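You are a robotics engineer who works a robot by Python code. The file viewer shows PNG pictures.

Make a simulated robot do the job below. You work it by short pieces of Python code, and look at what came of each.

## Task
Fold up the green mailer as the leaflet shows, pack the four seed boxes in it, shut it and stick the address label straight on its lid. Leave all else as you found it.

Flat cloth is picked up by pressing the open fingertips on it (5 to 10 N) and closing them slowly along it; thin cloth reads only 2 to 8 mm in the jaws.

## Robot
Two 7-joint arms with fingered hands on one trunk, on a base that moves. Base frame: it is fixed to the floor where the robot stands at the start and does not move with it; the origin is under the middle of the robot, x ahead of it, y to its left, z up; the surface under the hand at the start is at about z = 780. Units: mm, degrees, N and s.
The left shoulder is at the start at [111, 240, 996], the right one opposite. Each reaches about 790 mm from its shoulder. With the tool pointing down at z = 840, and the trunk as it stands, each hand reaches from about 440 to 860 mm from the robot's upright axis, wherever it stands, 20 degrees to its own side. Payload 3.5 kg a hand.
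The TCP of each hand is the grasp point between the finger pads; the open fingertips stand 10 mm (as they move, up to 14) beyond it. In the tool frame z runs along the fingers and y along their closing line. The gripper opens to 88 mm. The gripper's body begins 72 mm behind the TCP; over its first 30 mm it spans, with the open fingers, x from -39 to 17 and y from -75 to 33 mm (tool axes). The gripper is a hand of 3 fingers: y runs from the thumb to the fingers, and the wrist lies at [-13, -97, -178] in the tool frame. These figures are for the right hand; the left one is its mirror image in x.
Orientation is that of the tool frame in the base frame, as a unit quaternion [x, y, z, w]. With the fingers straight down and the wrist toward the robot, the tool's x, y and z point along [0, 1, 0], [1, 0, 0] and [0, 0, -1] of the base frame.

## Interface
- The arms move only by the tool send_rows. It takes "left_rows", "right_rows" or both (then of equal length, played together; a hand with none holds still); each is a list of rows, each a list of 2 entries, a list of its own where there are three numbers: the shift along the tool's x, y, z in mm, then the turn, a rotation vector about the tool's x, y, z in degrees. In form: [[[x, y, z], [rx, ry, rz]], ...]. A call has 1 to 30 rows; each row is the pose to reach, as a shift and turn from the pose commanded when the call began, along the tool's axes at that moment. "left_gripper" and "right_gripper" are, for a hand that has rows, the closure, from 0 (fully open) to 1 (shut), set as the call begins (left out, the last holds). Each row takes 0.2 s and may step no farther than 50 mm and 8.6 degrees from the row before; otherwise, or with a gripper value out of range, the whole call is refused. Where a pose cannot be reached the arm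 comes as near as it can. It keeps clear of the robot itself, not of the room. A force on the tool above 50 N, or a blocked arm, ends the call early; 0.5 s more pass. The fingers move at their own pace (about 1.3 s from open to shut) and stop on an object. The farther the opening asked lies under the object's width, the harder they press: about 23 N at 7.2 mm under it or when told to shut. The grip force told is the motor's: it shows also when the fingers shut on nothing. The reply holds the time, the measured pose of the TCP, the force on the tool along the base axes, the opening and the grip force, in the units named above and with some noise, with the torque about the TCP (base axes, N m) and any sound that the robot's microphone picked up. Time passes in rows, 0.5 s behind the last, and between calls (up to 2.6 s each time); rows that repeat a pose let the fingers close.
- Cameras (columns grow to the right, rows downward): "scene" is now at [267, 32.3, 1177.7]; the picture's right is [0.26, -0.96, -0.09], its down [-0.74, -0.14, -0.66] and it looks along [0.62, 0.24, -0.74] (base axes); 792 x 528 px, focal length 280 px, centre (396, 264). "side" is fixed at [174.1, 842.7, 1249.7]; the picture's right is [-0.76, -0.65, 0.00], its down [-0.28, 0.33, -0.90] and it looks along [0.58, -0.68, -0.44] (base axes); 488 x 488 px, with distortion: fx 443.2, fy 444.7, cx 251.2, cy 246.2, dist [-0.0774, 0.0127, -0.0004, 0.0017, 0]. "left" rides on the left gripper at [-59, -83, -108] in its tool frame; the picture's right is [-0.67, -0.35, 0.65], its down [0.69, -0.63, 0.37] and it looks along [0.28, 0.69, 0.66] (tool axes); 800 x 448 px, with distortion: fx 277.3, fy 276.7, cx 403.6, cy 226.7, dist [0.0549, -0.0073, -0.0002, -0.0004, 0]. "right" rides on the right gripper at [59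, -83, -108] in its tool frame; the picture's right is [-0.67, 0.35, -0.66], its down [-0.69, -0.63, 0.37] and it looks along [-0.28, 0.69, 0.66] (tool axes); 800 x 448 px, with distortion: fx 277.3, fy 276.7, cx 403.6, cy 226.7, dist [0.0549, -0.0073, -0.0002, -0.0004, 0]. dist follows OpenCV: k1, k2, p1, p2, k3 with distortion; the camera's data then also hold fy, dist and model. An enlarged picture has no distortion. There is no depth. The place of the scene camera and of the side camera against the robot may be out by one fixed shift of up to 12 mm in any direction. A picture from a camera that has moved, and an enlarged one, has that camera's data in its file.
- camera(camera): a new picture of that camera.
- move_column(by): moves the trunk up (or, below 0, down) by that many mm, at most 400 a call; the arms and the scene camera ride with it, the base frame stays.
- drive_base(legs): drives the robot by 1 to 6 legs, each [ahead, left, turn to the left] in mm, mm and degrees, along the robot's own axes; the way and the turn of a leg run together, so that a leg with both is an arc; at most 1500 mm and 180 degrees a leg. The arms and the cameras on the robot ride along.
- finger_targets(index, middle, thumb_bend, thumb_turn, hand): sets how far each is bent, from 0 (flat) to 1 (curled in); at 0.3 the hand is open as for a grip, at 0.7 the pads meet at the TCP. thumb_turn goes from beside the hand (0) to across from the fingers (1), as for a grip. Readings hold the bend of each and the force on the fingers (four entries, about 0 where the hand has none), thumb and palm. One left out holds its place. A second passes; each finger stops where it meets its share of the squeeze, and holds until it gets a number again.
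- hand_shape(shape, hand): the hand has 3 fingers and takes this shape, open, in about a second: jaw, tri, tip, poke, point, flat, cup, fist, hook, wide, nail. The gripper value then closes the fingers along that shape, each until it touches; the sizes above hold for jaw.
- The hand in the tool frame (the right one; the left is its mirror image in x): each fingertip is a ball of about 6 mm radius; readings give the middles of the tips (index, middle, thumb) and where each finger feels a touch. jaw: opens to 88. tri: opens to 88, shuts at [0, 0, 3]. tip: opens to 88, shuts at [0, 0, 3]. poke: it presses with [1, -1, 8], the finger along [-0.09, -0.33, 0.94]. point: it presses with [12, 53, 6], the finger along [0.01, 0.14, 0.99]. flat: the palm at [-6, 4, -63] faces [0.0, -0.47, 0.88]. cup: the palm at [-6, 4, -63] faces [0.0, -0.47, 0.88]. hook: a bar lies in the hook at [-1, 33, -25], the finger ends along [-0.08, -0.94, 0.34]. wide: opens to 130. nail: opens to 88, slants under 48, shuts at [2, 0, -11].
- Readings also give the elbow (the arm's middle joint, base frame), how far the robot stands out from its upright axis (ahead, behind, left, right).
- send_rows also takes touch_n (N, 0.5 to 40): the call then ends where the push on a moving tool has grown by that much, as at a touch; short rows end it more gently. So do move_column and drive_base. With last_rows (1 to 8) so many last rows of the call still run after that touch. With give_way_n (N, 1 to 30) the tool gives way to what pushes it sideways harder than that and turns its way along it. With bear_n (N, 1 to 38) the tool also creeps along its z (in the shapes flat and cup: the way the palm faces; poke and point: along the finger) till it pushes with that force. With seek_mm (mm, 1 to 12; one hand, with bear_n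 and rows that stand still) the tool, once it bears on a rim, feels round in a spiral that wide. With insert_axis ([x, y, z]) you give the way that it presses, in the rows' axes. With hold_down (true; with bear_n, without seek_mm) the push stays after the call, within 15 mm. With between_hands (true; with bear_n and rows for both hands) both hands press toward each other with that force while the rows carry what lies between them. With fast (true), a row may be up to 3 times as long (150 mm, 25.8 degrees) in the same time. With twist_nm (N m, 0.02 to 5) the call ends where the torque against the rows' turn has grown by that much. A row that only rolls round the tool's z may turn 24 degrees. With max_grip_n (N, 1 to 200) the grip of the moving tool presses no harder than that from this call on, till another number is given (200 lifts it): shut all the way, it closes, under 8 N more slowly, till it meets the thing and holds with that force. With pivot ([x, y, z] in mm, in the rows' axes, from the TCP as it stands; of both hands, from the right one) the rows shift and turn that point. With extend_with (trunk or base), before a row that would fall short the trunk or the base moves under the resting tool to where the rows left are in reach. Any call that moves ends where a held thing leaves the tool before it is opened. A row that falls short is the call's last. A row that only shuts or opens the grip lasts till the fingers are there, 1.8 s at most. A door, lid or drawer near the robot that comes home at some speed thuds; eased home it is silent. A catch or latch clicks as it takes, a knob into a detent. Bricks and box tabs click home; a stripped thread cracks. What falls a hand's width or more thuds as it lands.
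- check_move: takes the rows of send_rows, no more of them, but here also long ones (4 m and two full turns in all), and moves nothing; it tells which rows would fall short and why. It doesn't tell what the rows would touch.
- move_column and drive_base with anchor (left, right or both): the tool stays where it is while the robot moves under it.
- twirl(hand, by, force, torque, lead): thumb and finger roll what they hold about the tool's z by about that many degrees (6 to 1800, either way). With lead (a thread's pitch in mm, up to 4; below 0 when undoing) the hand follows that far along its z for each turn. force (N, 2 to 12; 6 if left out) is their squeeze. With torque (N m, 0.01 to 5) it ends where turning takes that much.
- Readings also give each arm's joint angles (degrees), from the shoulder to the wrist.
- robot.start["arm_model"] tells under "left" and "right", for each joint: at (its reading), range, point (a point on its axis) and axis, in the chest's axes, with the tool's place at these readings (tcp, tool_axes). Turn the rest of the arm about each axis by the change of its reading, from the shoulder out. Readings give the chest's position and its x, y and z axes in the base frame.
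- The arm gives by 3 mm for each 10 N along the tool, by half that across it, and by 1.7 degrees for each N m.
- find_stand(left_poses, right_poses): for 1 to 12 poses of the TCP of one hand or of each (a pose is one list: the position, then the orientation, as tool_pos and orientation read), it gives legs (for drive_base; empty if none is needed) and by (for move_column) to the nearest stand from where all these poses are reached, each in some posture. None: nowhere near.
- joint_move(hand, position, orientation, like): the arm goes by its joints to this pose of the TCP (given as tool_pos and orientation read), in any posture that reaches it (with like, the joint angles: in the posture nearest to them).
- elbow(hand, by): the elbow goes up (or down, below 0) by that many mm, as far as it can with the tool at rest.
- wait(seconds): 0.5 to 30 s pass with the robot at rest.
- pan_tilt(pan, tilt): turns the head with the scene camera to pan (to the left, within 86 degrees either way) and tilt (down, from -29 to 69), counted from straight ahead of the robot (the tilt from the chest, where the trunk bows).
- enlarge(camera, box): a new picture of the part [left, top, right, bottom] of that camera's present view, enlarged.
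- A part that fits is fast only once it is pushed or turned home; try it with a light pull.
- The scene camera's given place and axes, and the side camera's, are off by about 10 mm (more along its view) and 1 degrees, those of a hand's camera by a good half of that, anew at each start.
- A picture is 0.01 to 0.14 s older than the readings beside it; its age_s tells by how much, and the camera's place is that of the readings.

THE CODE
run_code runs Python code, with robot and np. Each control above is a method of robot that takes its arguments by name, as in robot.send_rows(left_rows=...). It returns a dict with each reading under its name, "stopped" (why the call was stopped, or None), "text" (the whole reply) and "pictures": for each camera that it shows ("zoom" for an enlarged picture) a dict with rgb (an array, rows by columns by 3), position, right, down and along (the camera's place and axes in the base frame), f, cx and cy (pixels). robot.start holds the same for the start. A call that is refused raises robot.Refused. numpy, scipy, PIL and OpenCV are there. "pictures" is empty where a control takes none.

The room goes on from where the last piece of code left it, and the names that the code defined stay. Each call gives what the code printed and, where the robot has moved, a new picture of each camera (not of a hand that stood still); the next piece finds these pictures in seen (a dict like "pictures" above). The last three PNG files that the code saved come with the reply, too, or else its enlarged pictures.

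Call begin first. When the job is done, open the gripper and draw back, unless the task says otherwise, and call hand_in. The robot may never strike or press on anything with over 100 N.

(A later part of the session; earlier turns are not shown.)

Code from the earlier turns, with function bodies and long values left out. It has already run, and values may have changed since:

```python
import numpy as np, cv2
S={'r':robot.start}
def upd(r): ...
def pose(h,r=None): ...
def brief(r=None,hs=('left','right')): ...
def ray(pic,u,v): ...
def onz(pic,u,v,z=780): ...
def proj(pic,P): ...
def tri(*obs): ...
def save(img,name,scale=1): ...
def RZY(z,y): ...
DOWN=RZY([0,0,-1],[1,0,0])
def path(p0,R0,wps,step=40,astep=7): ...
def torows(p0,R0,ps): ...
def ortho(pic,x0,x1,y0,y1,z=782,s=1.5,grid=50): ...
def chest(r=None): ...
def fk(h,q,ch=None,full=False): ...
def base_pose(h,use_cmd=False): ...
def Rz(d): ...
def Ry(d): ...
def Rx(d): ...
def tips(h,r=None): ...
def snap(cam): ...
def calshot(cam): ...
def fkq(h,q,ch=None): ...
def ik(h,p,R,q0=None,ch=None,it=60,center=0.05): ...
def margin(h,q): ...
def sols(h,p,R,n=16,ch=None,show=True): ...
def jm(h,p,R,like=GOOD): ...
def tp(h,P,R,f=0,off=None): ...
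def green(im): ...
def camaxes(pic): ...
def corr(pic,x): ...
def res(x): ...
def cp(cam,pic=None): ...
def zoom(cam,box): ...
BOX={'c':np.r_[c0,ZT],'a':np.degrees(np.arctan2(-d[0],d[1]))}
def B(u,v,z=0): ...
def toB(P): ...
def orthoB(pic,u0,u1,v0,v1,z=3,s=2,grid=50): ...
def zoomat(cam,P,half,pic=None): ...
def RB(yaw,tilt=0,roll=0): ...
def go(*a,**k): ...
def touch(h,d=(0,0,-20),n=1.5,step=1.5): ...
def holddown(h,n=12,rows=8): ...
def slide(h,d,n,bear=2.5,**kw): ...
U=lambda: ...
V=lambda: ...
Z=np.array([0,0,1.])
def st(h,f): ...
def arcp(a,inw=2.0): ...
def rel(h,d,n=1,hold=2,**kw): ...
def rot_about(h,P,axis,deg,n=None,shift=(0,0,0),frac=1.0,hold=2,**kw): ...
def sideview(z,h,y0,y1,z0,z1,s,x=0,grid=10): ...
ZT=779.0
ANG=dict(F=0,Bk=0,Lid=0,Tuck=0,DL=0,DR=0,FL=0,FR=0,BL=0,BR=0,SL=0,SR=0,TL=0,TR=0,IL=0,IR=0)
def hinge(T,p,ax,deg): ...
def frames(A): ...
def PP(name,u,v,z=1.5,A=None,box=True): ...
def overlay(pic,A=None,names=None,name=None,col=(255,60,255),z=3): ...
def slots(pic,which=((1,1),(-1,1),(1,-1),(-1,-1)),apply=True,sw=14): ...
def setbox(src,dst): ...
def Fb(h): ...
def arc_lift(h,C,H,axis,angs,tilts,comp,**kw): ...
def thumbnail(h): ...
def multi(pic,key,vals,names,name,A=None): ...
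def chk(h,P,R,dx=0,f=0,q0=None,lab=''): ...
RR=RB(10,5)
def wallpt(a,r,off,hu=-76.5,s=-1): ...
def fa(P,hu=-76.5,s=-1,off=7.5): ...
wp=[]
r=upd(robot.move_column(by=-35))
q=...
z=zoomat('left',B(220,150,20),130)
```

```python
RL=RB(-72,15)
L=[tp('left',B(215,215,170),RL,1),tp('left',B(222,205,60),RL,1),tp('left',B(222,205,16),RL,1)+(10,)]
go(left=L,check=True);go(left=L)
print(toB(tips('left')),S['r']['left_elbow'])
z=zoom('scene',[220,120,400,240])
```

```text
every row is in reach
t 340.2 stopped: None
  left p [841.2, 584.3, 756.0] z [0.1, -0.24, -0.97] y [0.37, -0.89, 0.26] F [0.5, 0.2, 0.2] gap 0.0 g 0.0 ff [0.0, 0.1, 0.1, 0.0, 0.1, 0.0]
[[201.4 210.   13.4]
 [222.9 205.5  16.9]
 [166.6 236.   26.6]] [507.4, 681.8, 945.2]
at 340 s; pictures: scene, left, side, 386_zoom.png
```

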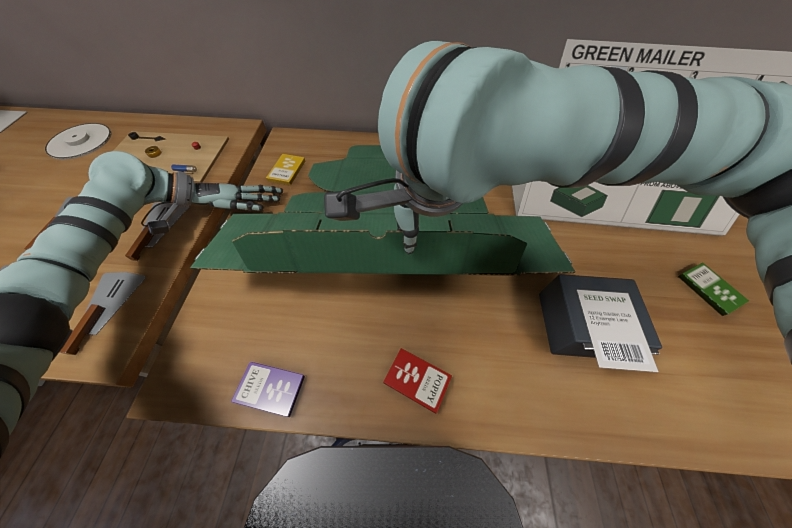

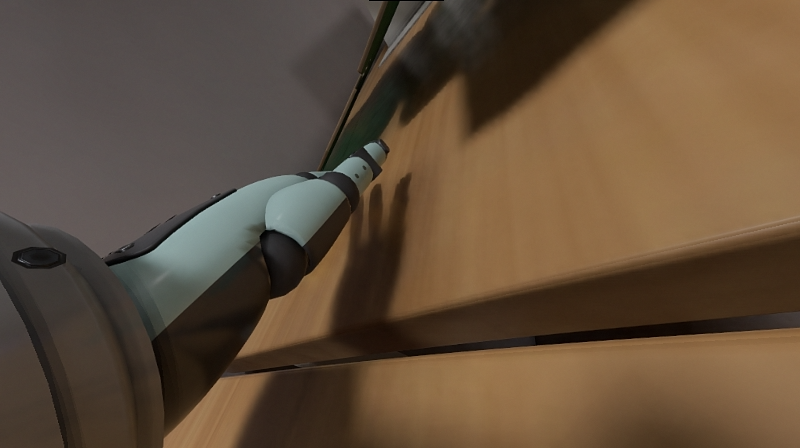

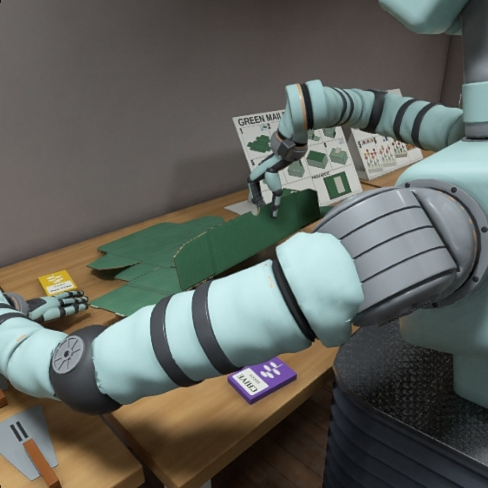

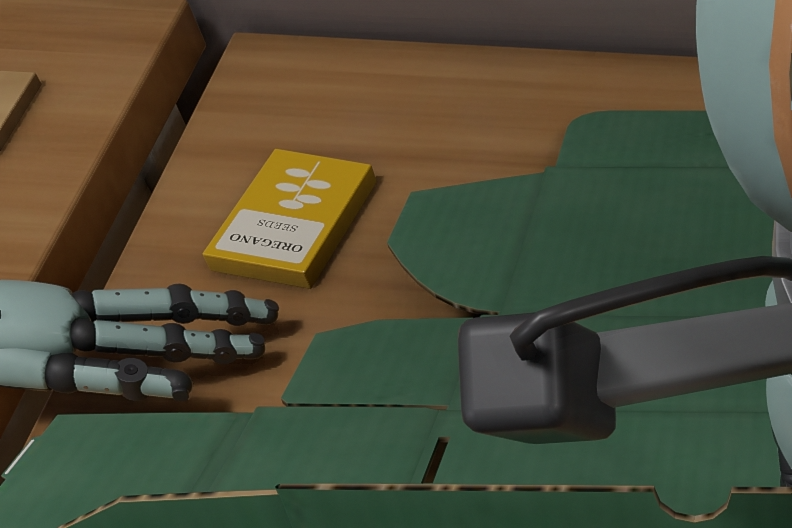

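```python
zs1=zoom('scene',[220,120,400,240]);zd1=zoom('side',[30,200,170,340])
print(toB(onz(zs1,388,245,ZT+30)),toB(onz(zs1,411,191,ZT+20)))
save(zd1['rgb'],'o1.png',2)
```

```text
[246.4 143.2  30. ] [298.9 137.2  20. ]
at 340 s; pictures: o1.png
```

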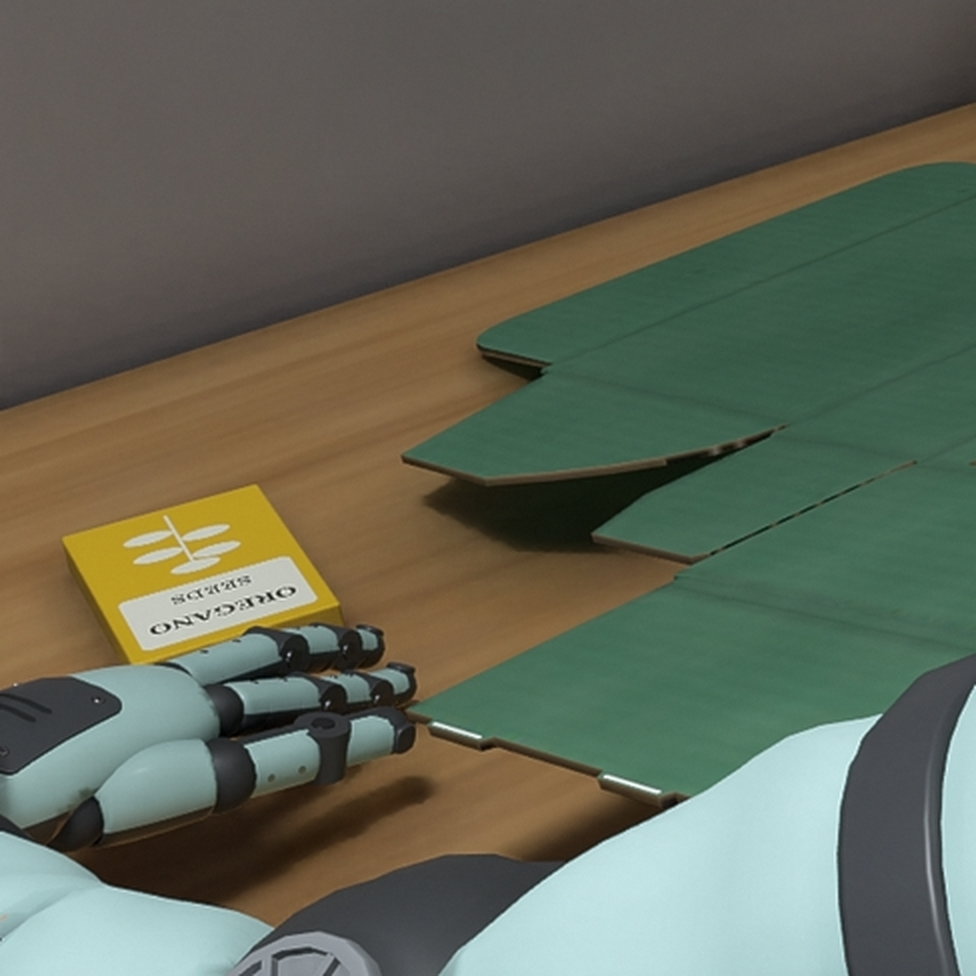

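```python
for n,a,b in (('flap218',(388,245),(485,478)),('flap272',(411,191),(402,455)),('ear136',(314,334),(593,533)),('lidcorner',(545,168),(543,370))):
    p,e=tri((zs1,*a),(zd1,b[0]/2,b[1]/2));print(n,toB(p),e)
```

```text
flap218 [242.1 142.   34.1] [0.4 0.4]
flap272 [293.8 135.9  23.3] [0.5 0.5]
ear136 [162.6 164.3  53.7] [0.3 0.3]
lidcorner [314.4  66.7  17.7] [0.1 0.1]
at 340 s; pictures: none, as the robot has not moved
```

```python
rel('left',[-3,25,0],n=1,hold=0)
rot_about('right',pose('right')[0],Z,7,n=5,hold=2);st('right',0)
zs1=zoom('scene',[220,120,400,240]);zd1=zoom('side',[30,200,170,340]);save(zs1['rgb'],'o1.png');save(zd1['rgb'],'o2.png',2)
```

```text
right tip [-45.1 -35.2 160.9] tcp [-49.8 -40.6 165.2] F [-0.  -0.3 -0.7] ff [4.0, 5.1, 0.1, 0.1, 9.1, 0.0] [[6.1, 1.1, 3.2], [-8.4, -2.1, 3.0], [-0.3, -2.7, 2.5]] None
at 343 s; pictures: scene, right, left, side, o1.png, o2.png
```

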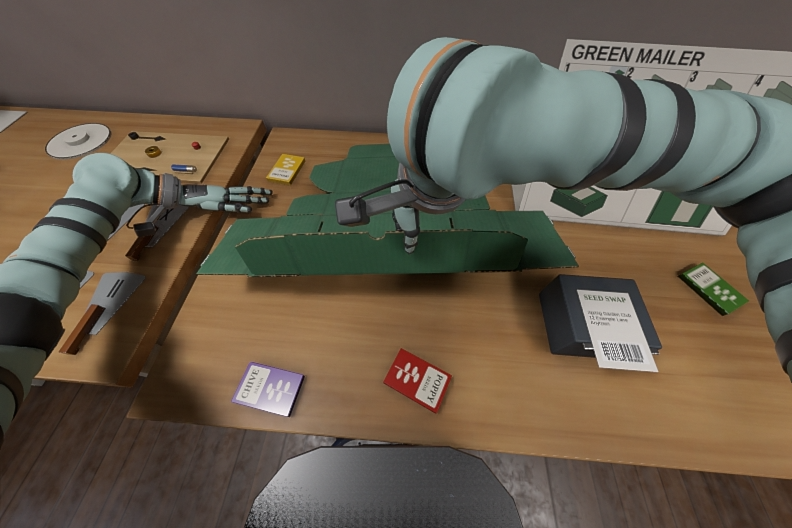

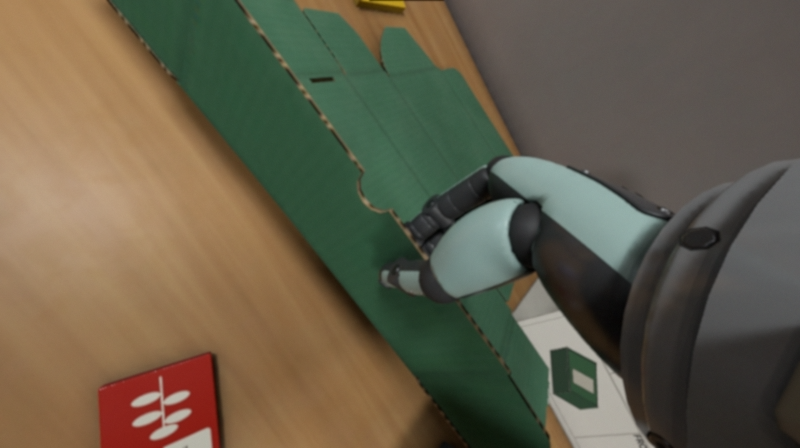

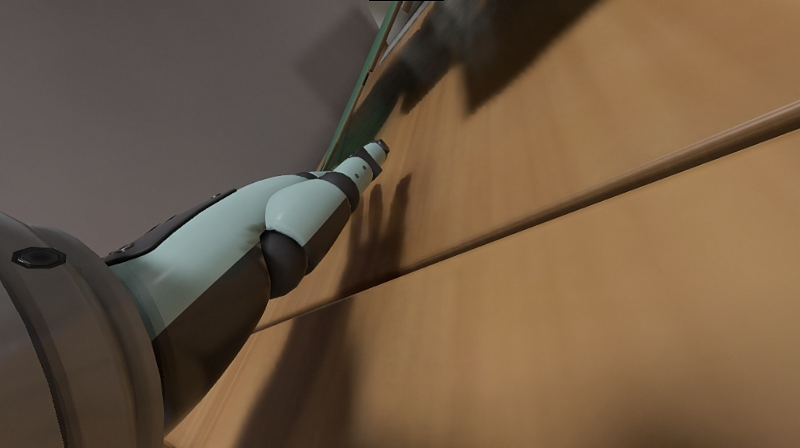

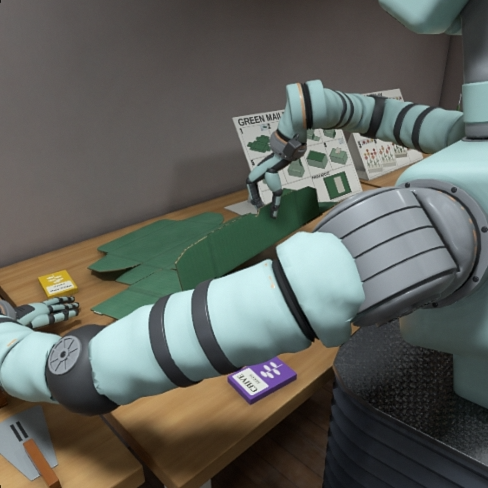

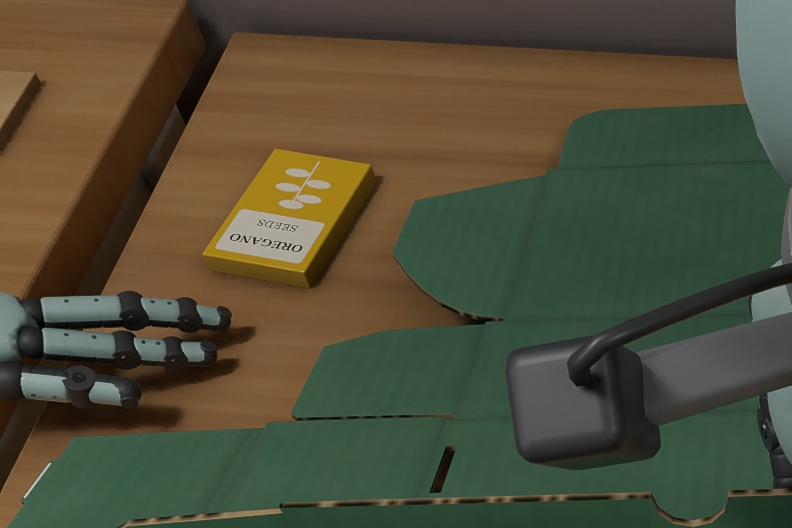

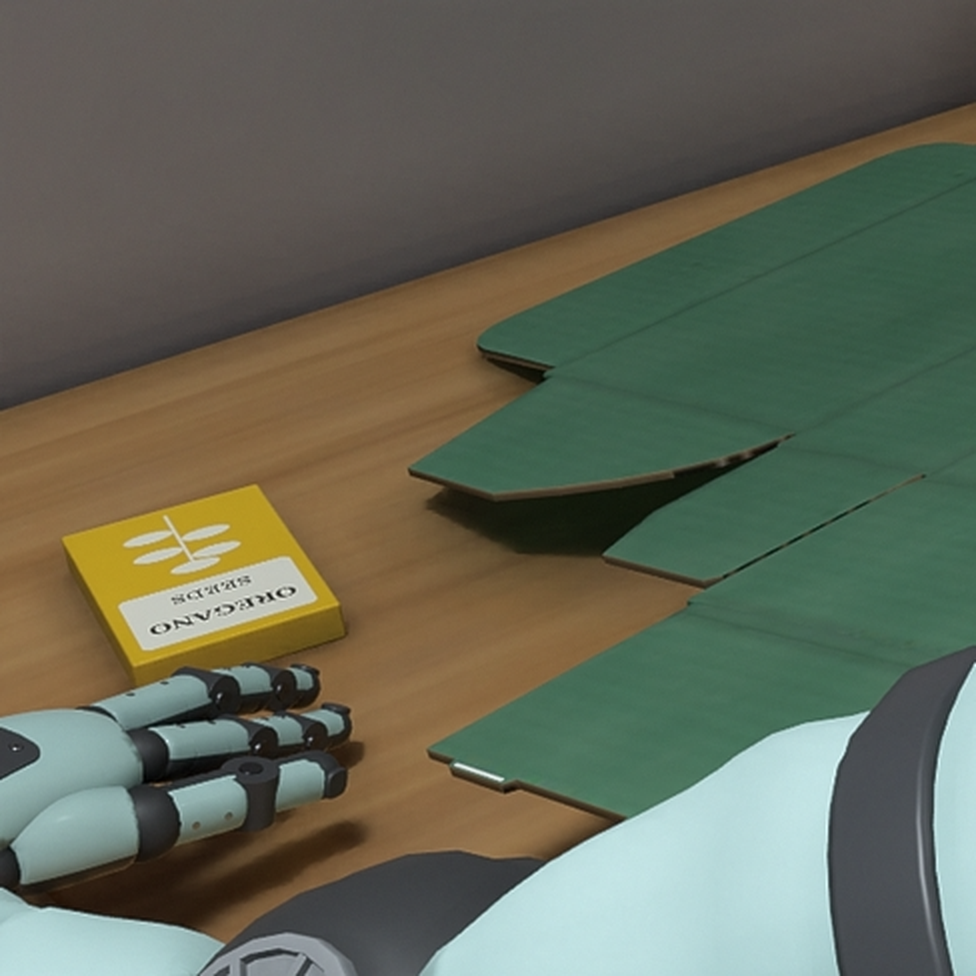

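```python
rot_about('right',pose('right')[0],Z,-5,n=2,hold=0,shift=Z*25-U()*25+V()*12);st('right',0)
zs1=zoom('scene',[220,120,400,240]);zd1=zoom('side',[30,200,170,340]);save(zs1['rgb'],'o1.png');save(zd1['rgb'],'o2.png',2)
```

```text
right tip [-69.6 -24.6 188.9] tcp [-74.7 -29.7 193.2] F [-0.6  0.4 -1.4] ff [3.9, 5.6, 0.0, 0.0, 9.3, 0.0] [[6.2, 0.8, 1.9], [-8.0, -2.0, 3.3], [0.1, -2.9, 1.6]] None
at 344 s; pictures: scene, right, side, o1.png, o2.png
```

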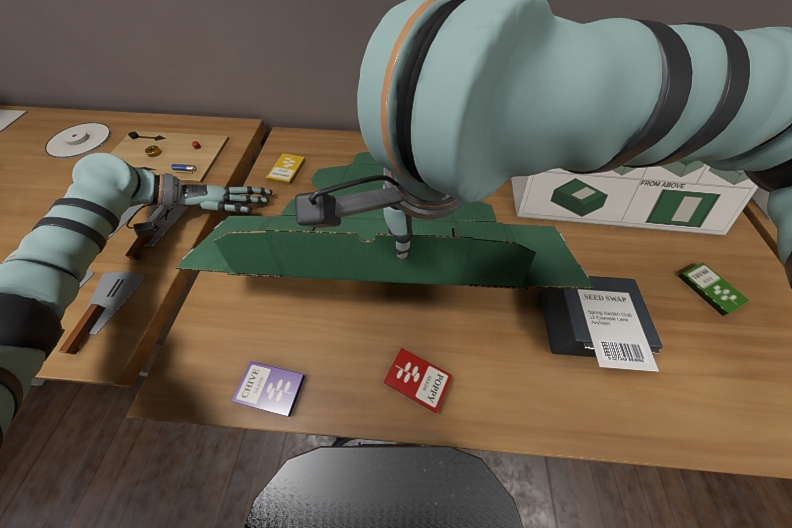

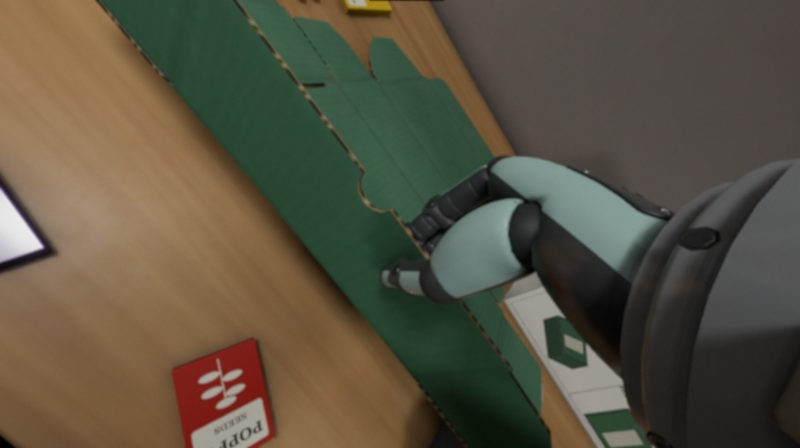

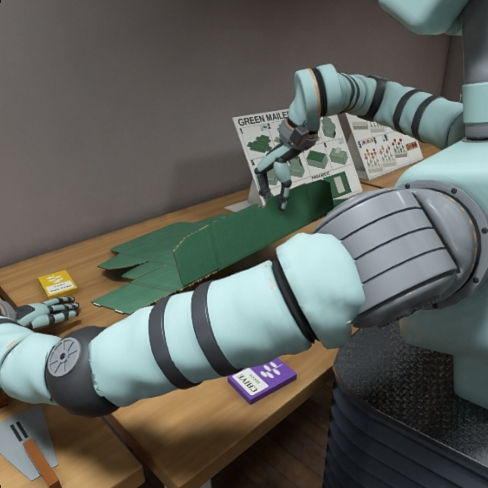

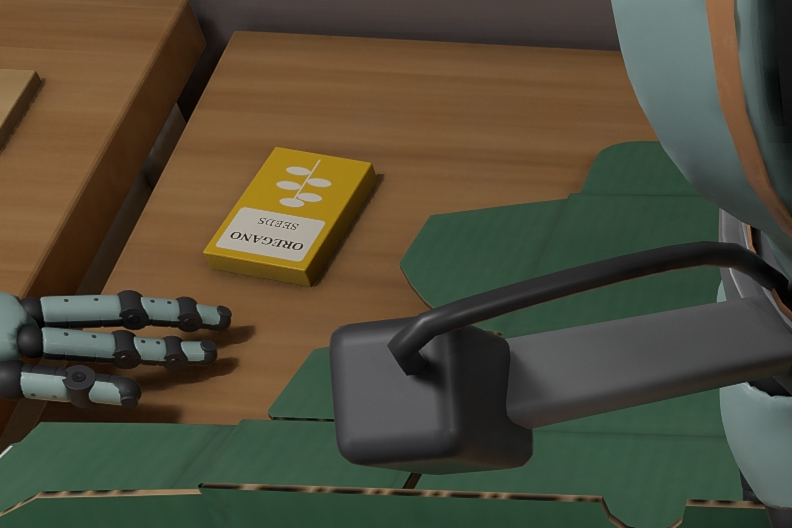

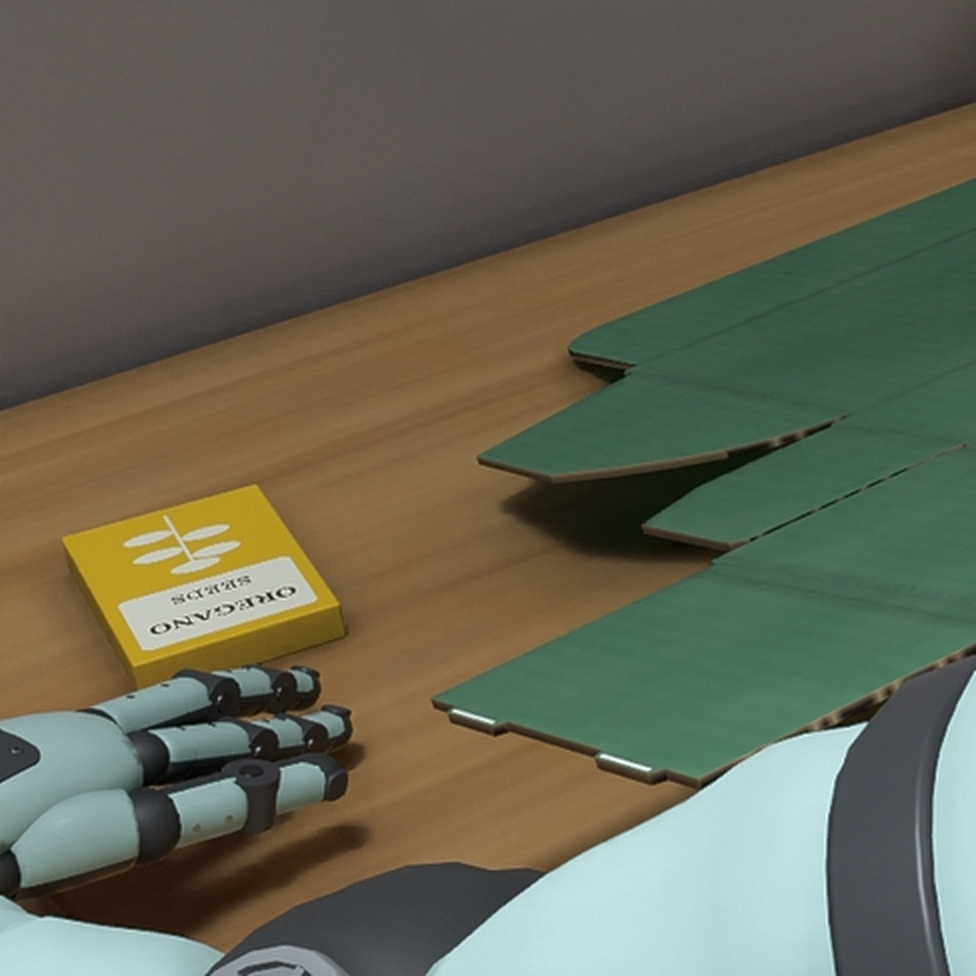

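```python
for n,a,b in (('flap218',(401,264),(552,475)),('flap272',(431,216),(478,457)),('lidcorner',(569,195),(625,373)),('side71',(39,423),(433,699))):
    p,e=tri((zs1,*a),(zd1,b[0]/2,b[1]/2));print(n,toB(p),e)
for yaw in (-78,-85):
  for P in (B(225,108,13),B(225,70,40)):
    chk('left',P,RB(yaw,15),0,1,q0=S['r']['left_joint angles']);p,R=tp('left',P,RB(yaw,15),1);print('   cam',toB(p+R.apply([-59,-83,-108])))
```

```text
flap218 [221.7 133.2  38.1] [0.2 0.2]
flap272 [271.3 124.3  24.3] [0.1 0.1]
lidcorner [288.4  53.8  19. ] [0. 0.]
side71 [ 98.4 260.4  75.5] [0.3 0.3]
 [ 61.  29.  -4.  41. 107. -94. -52.] err 0 mg 39 elb [545. 603. 923.] wr [830. 628. 899.] cam [771. 577. 835.]
   cam [118.3 279.2  56. ]
 [ 61.  29.  -9.  49. 107. -91. -45.] err 0 mg 47 elb [547. 600. 923.] wr [834. 590. 926.] cam [774. 539. 862.]
   cam [118.3 241.2  83. ]
 [  73.   26.   13.   17.   93. -102.  -66.] err 5 mg 15 elb [580. 576. 974.] wr [851. 634. 901.] cam [792. 591. 835.]
   cam [139.9 291.   56. ]
 [  71.   25.   -1.   28.  105. -100.  -56.] err 0 mg 26 elb [576. 570. 963.] wr [860. 596. 926.] cam [795. 553. 862.]
   cam [139.9 253.   83. ]
at 344 s; pictures: none, as the robot has not moved
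```

```python
rel('right',[-20,0,0],n=3,hold=0)
RL=RB(-81,15)
L=[tp('left',B(206,190,14),RL,1),tp('left',B(212,108,13.5),RL,1)+(10,)]
go(left=L,check=True);go(left=L);print(toB(tips('left')))
go(left=[tp('left',B(212,106,38),RL,1)],step=6,hold=2);print(toB(tips('left')),S['r'].get('left_touch'))
zs1=zoom('scene',[220,120,400,240]);zd1=zoom('side',[30,200,170,340]);save(zs1['rgb'],'o1.png');save(zd1['rgb'],'o2.png',2)
```

```text
every row is in reach
t 347.4 stopped: None
  left p [850.3, 491.1, 753.3] z [0.06, -0.25, -0.97] y [0.24, -0.94, 0.25] F [0.2, 0.0, -0.1] gap 0.0 g 0.1 ff [0.0, 0.0, 0.1, 0.0, 0.0, 0.0]
[[191.6 115.1  10.3]
 [212.1 107.4  13.8]
 [161.1 145.9  23.7]]
t 348.9 stopped: None
  left p [850.2, 489.2, 777.4] z [0.06, -0.25, -0.97] y [0.24, -0.94, 0.26] F [-0.2, -0.3, -0.8] gap 0.0 g 0.2 ff [0.0, 0.3, 0.0, 0.0, 0.1, 0.1]
[[191.4 113.5  34.9]
 [211.  106.1  36.9]
 [161.  144.5  48.2]] [None, [11.4, 76.5, -39.6], None]
at 349 s; pictures: scene, right, left, side, o1.png, o2.png
```

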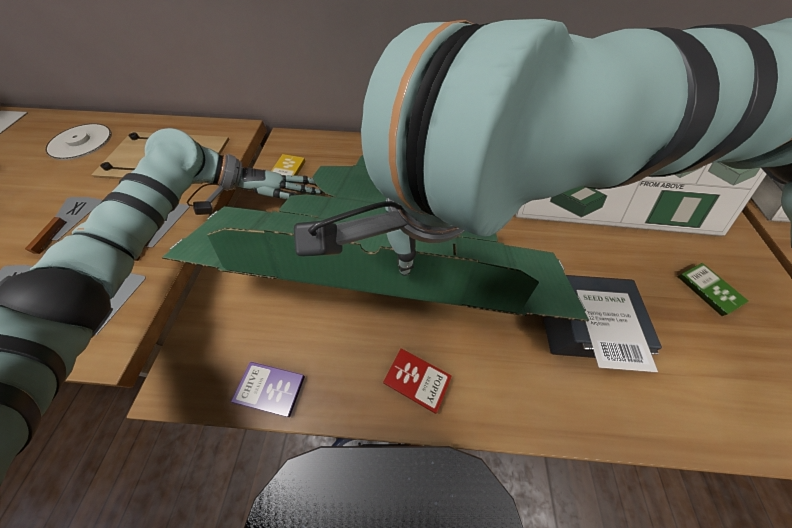

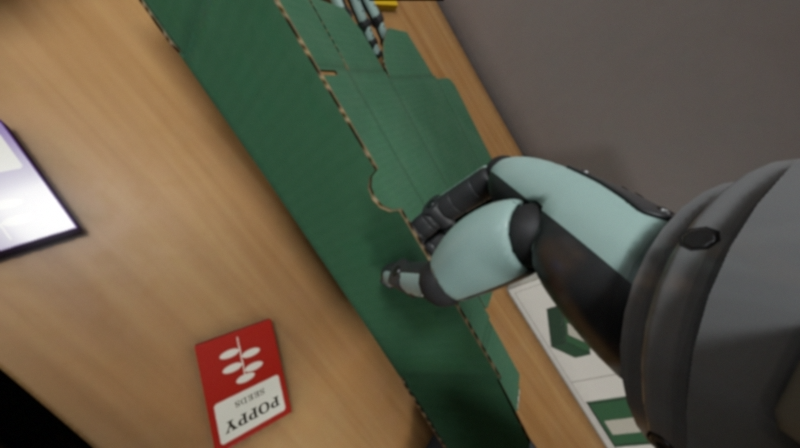

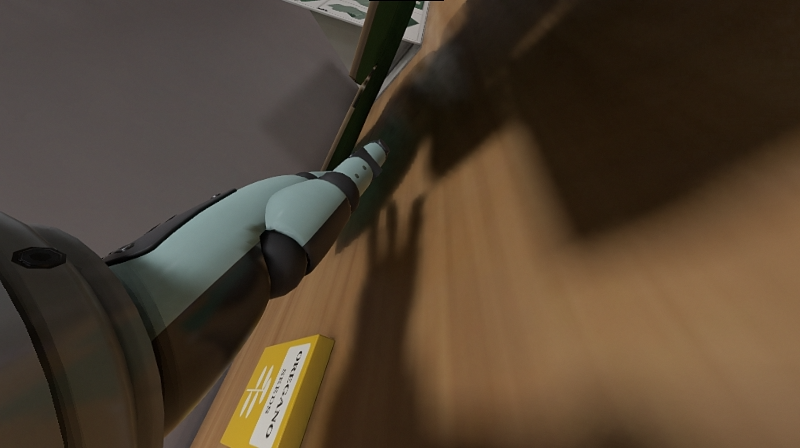

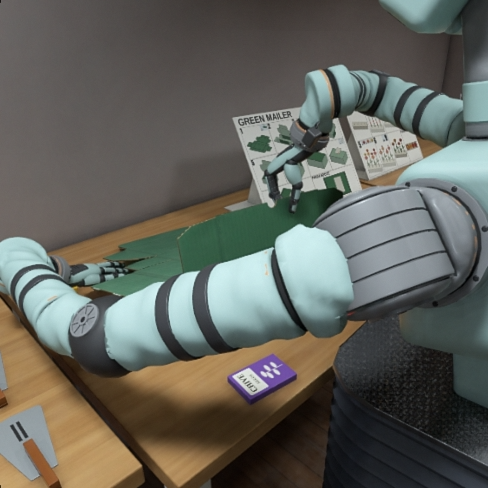

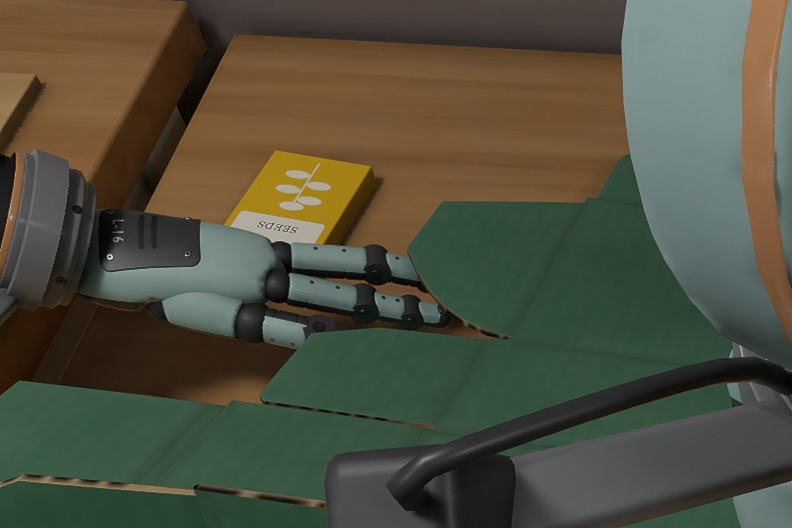

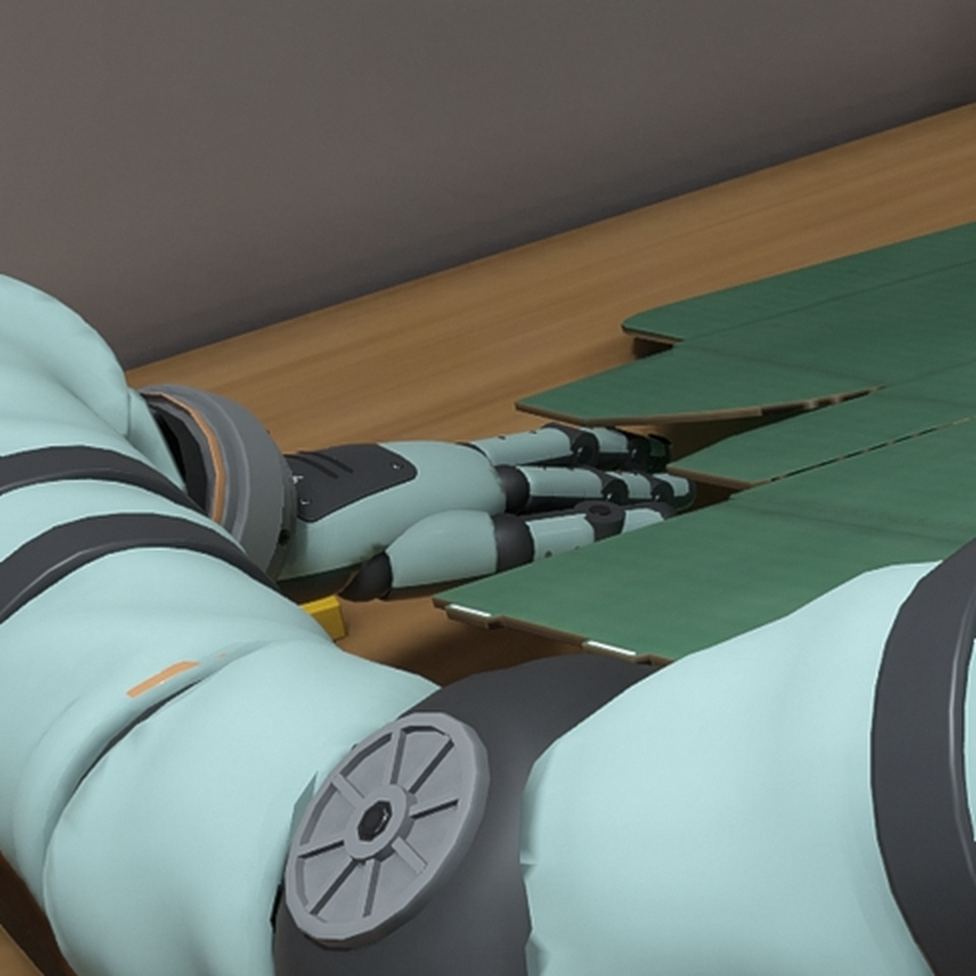

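```python
pR,RRc=pose('right')
go(left=[tp('left',B(218,128,22),RB(-80,15),1)],right=[(pR+V()*32,RRc)],step=5,quiet=True);st('left',1)
pR,RRc=pose('right');print(pR)
tgt=np.array([572,pR[1],ZT+63])
go(left=[tp('left',B(240,122,22),RB(-78,15),1)],right=[(tgt,RB(-2))],step=8,quiet=True,hold=2);st('left',1);st('right',0)
zs1=zoom('scene',[220,130,560,357]);zd1=zoom('side',[30,200,170,340]);save(zs1['rgb'],'o1.png');save(zd1['rgb'],'o2.png',2)
```

```text
left tip [219.2 128.9  22.8] tcp [196.6 207.2 -15.8] F [-0.3  0.3 -0.2] ff [0.0, 0.0, 0.1, 0.0, 0.0, 0.0] None None
[583.9 285.1 969.8]
left tip [239.8 122.3  21. ] tcp [213.6 199.7 -17. ] F [-0.3 -0.1  0.4] ff [0.0, 0.1, 0.0, 0.1, 0.0, 0.0] None None
right tip [-103.5    7.    63.2] tcp [-108.2    3.6   65.8] F [-0.7 -1.1 -1.5] ff [4.8, 4.7, 0.0, 0.0, 9.5, 0.0] [[6.3, 1.5, 3.4], [-8.2, -1.9, 2.4], [-0.9, -3.0, 2.3]] None
at 355 s; pictures: scene, right, left, side, o1.png, o2.png
```

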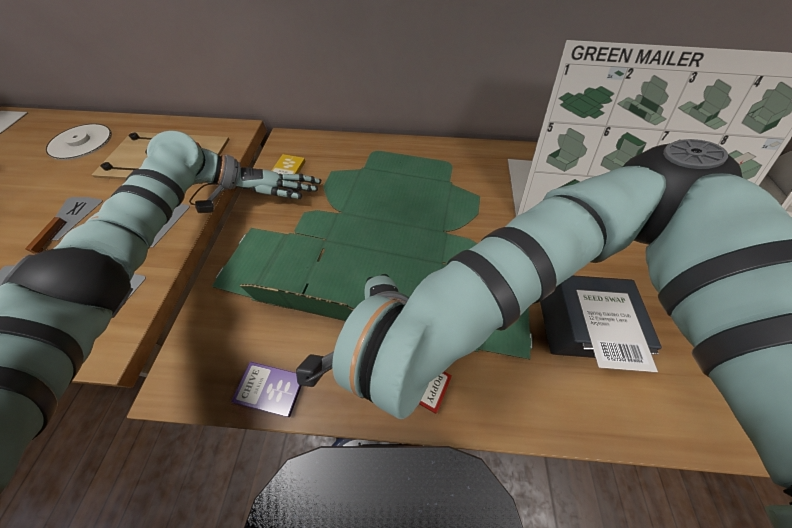

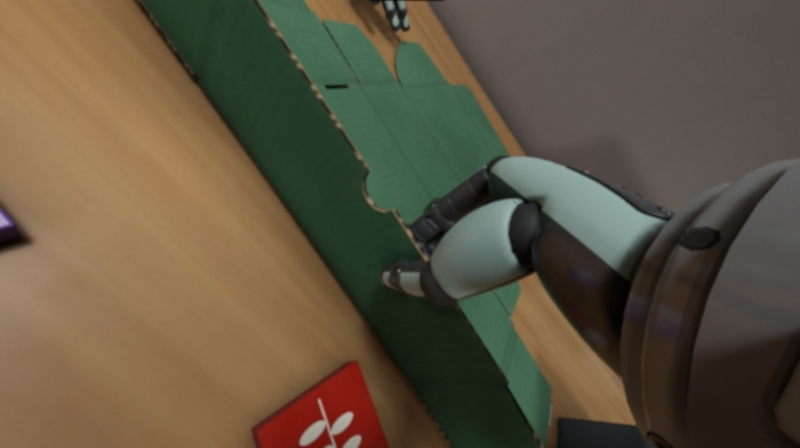

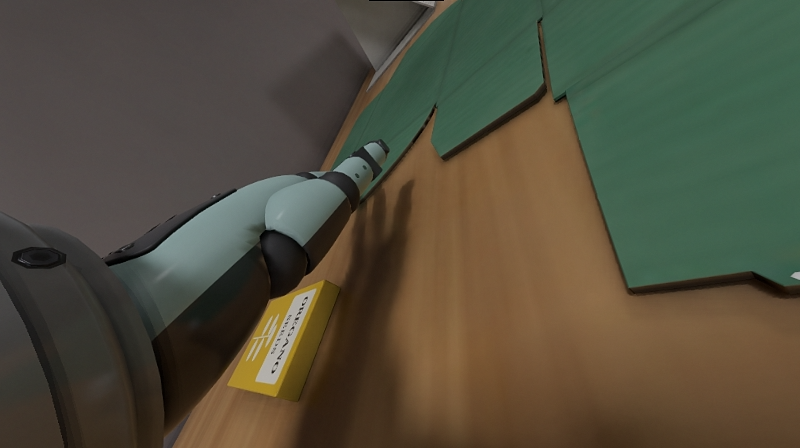

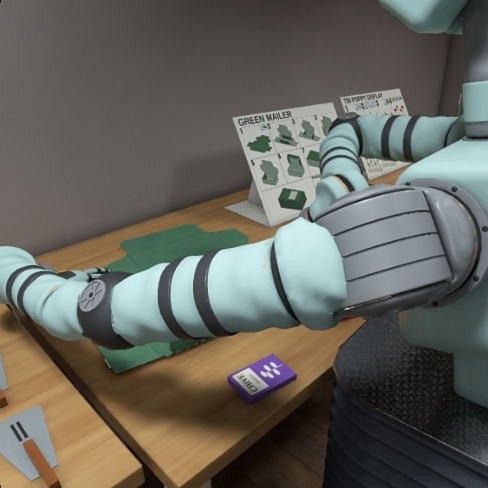

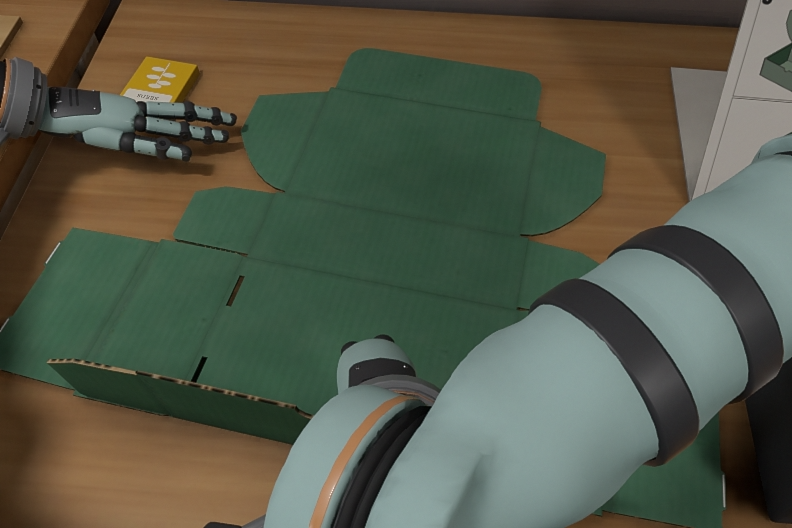

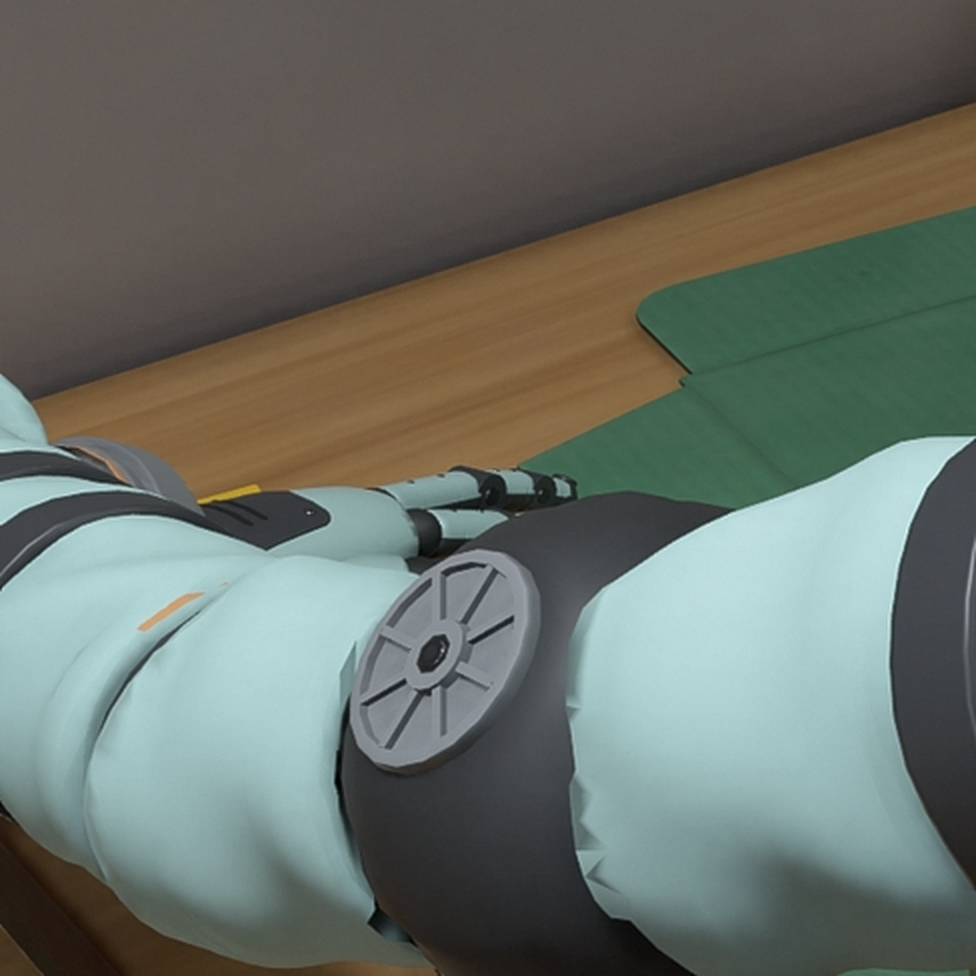

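```python
print(S['r']['right_joint angles'],S['r']['right_elbow'])
go(left=[(pose('left')[0]+[-20,20,60],None),([640,520,960],RB(-55,5))],right=[(pose('right')[0]+[-4,-14,-4],None)],quiet=True)
upd(robot.hand_shape(shape='jaw',hand='left'));upd(robot.hand_shape(shape='poke',hand='left'));upd(robot.wait(seconds=.5));print(S['r']['left_fingertips'])
r=upd(robot.elbow(hand='right',by=-150));print(r['right_joint angles'],r['right_elbow'])
zs1=zoom('scene',[220,130,560,357]);save(ortho(zs1,500,1100,0,620,z=ZT+3,s=1.5),'o1.png')
```

```text
[94.6, 29.7, -84.2, 133.0, 91.8, -129.0, 164.2] [600.5, 13.3, 1060.6]
[[-1.8, -1.2, 2.5], [7.6, -2.8, -39.0], [-5.1, -2.9, -34.6]]
[70.8, 26.2, -67.6, 135.0, 102.1, -162.4, 169.4] [565.1, -9.3, 940.5]
at 362 s; pictures: scene, right, left, side, o1.png
```

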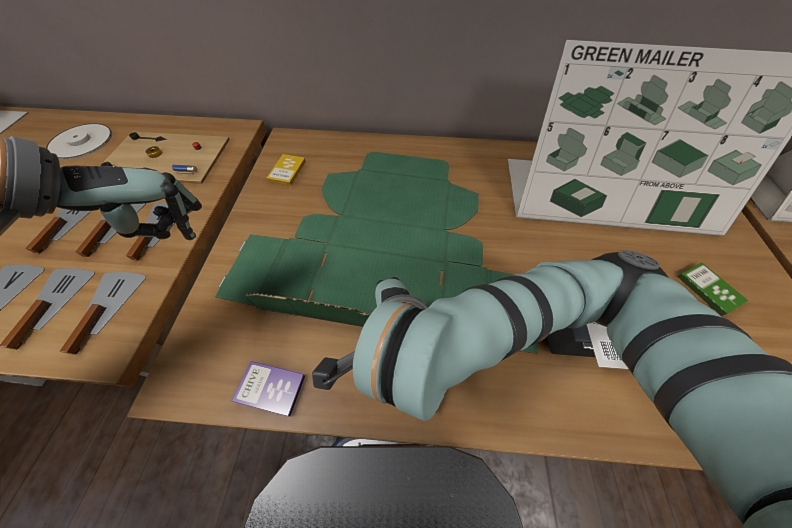

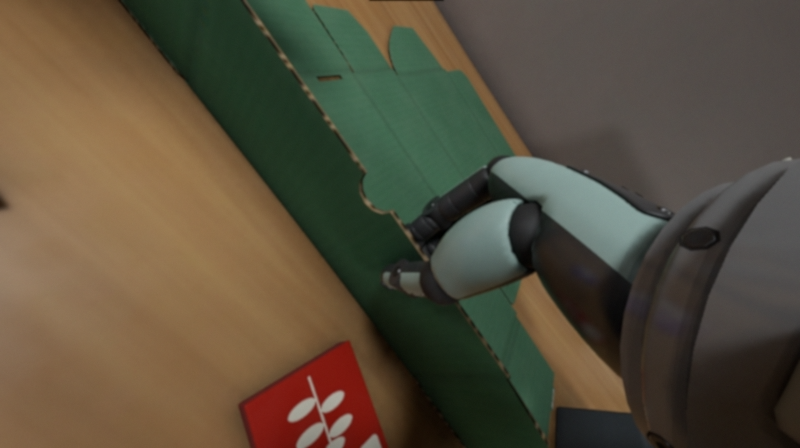

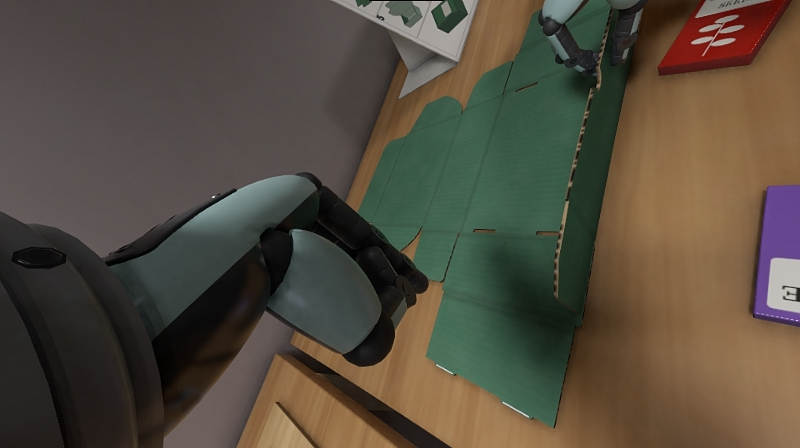

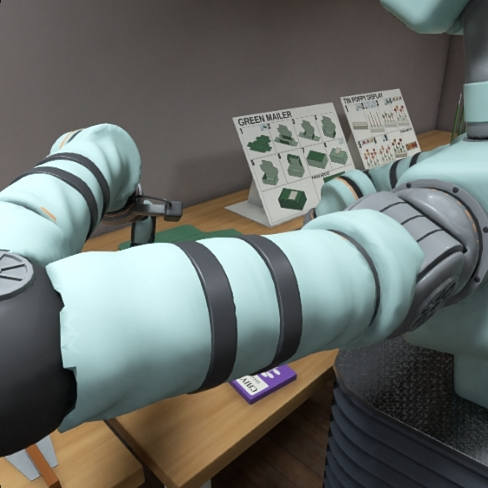

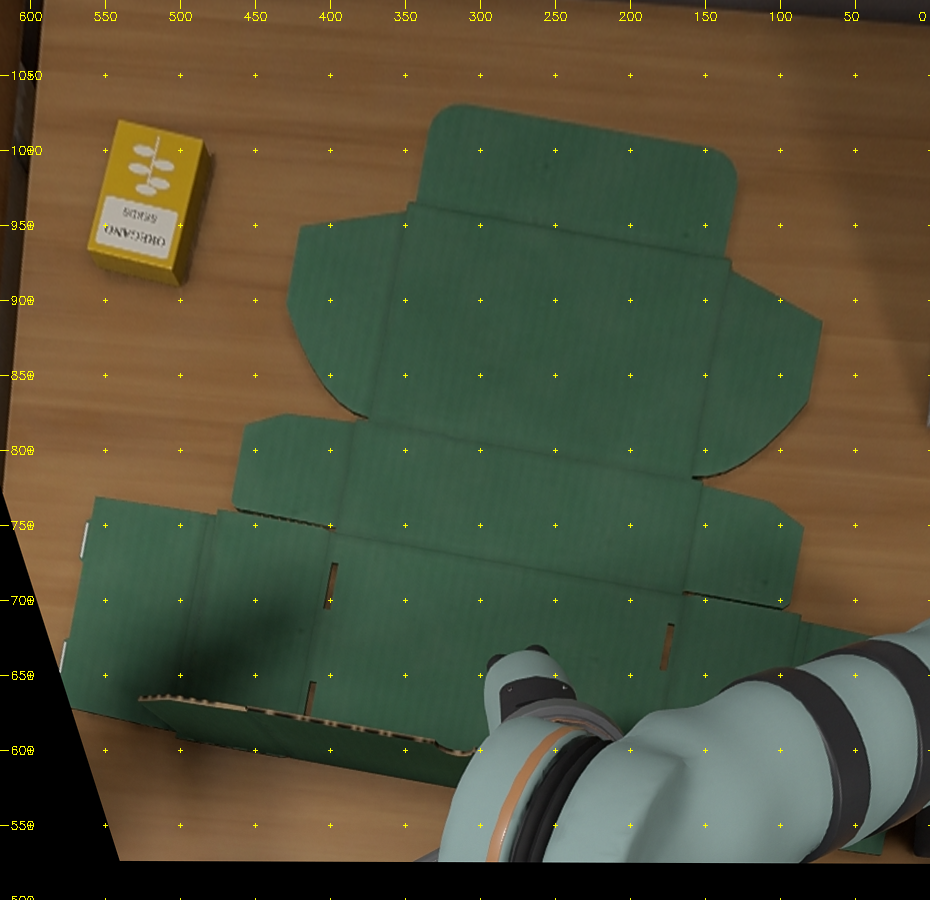

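```python
r=upd(robot.elbow(hand='right',by=110));print(r['right_joint angles'],r['right_elbow'])
go(right=[(None,None)],right_gripper=0.6,hold=4,quiet=True)
go(right=[(pose('right')[0]+[0,0,55],None),([620,90,960],Rz(45)*DOWN)]);print(S['r']['right_joint angles'],S['r']['right_elbow'])
BOX['c']=np.array([649,294.5,ZT]);BOX['a']=-10
z=zoom('scene',[260,200,530,380]);slots(z,which=((1,1),(1,-1),(-1,1)))
zy=zoom('scene',[246,140,336,200]);zc=zoom('scene',[210,345,330,425]);
zl=zoomat('left',[965,520,785],45)
save(np.hstack([zy['rgb'],zc['rgb']]),'o1.png');save(zl['rgb'],'o2.png')
```

```text
[91.4, 31.7, -83.7, 135.4, 90.8, -131.3, 164.4] [598.9, -5.6, 1043.9]
t 366.6 stopped: None
  right p [583.6, 214.1, 915.8] z [0.0, -0.0, -1.0] y [0.96, 0.27, 0.0] F [-0.7, 0.4, -0.3] gap 35.2 g 0.1 ff [0.0, 0.0, 0.0, 0.1, 0.0, 0.1]
    right off target [-36.4 124.1 -44.2] 29.5 deg; joints [68.6, 37.6, -45.0, 144.5, 110.7, -155.0, 142.7]
   #  right hand out of reach, approached as far as the arm can: row 4 (row 4: joint 4 at its end (1 is at the shoulder); short by 7.0 mm and 1.0 degrees)
[68.6, 37.6, -45.0, 144.5, 110.7, -155.0, 142.7] [557.2, -70.2, 961.7]
(1, 1) 0.96 [ 1. -1.]; (1, -1) 0.34 [ 8. -7.]; (-1, 1) 0.75 [ 2.3 -0.3]; 
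box [649.6 293.7 779. ] -10.48 moved [ 0.7 -0.7  0. ] -0.48
at 367 s; pictures: scene, right, side, o1.png, o2.png
```

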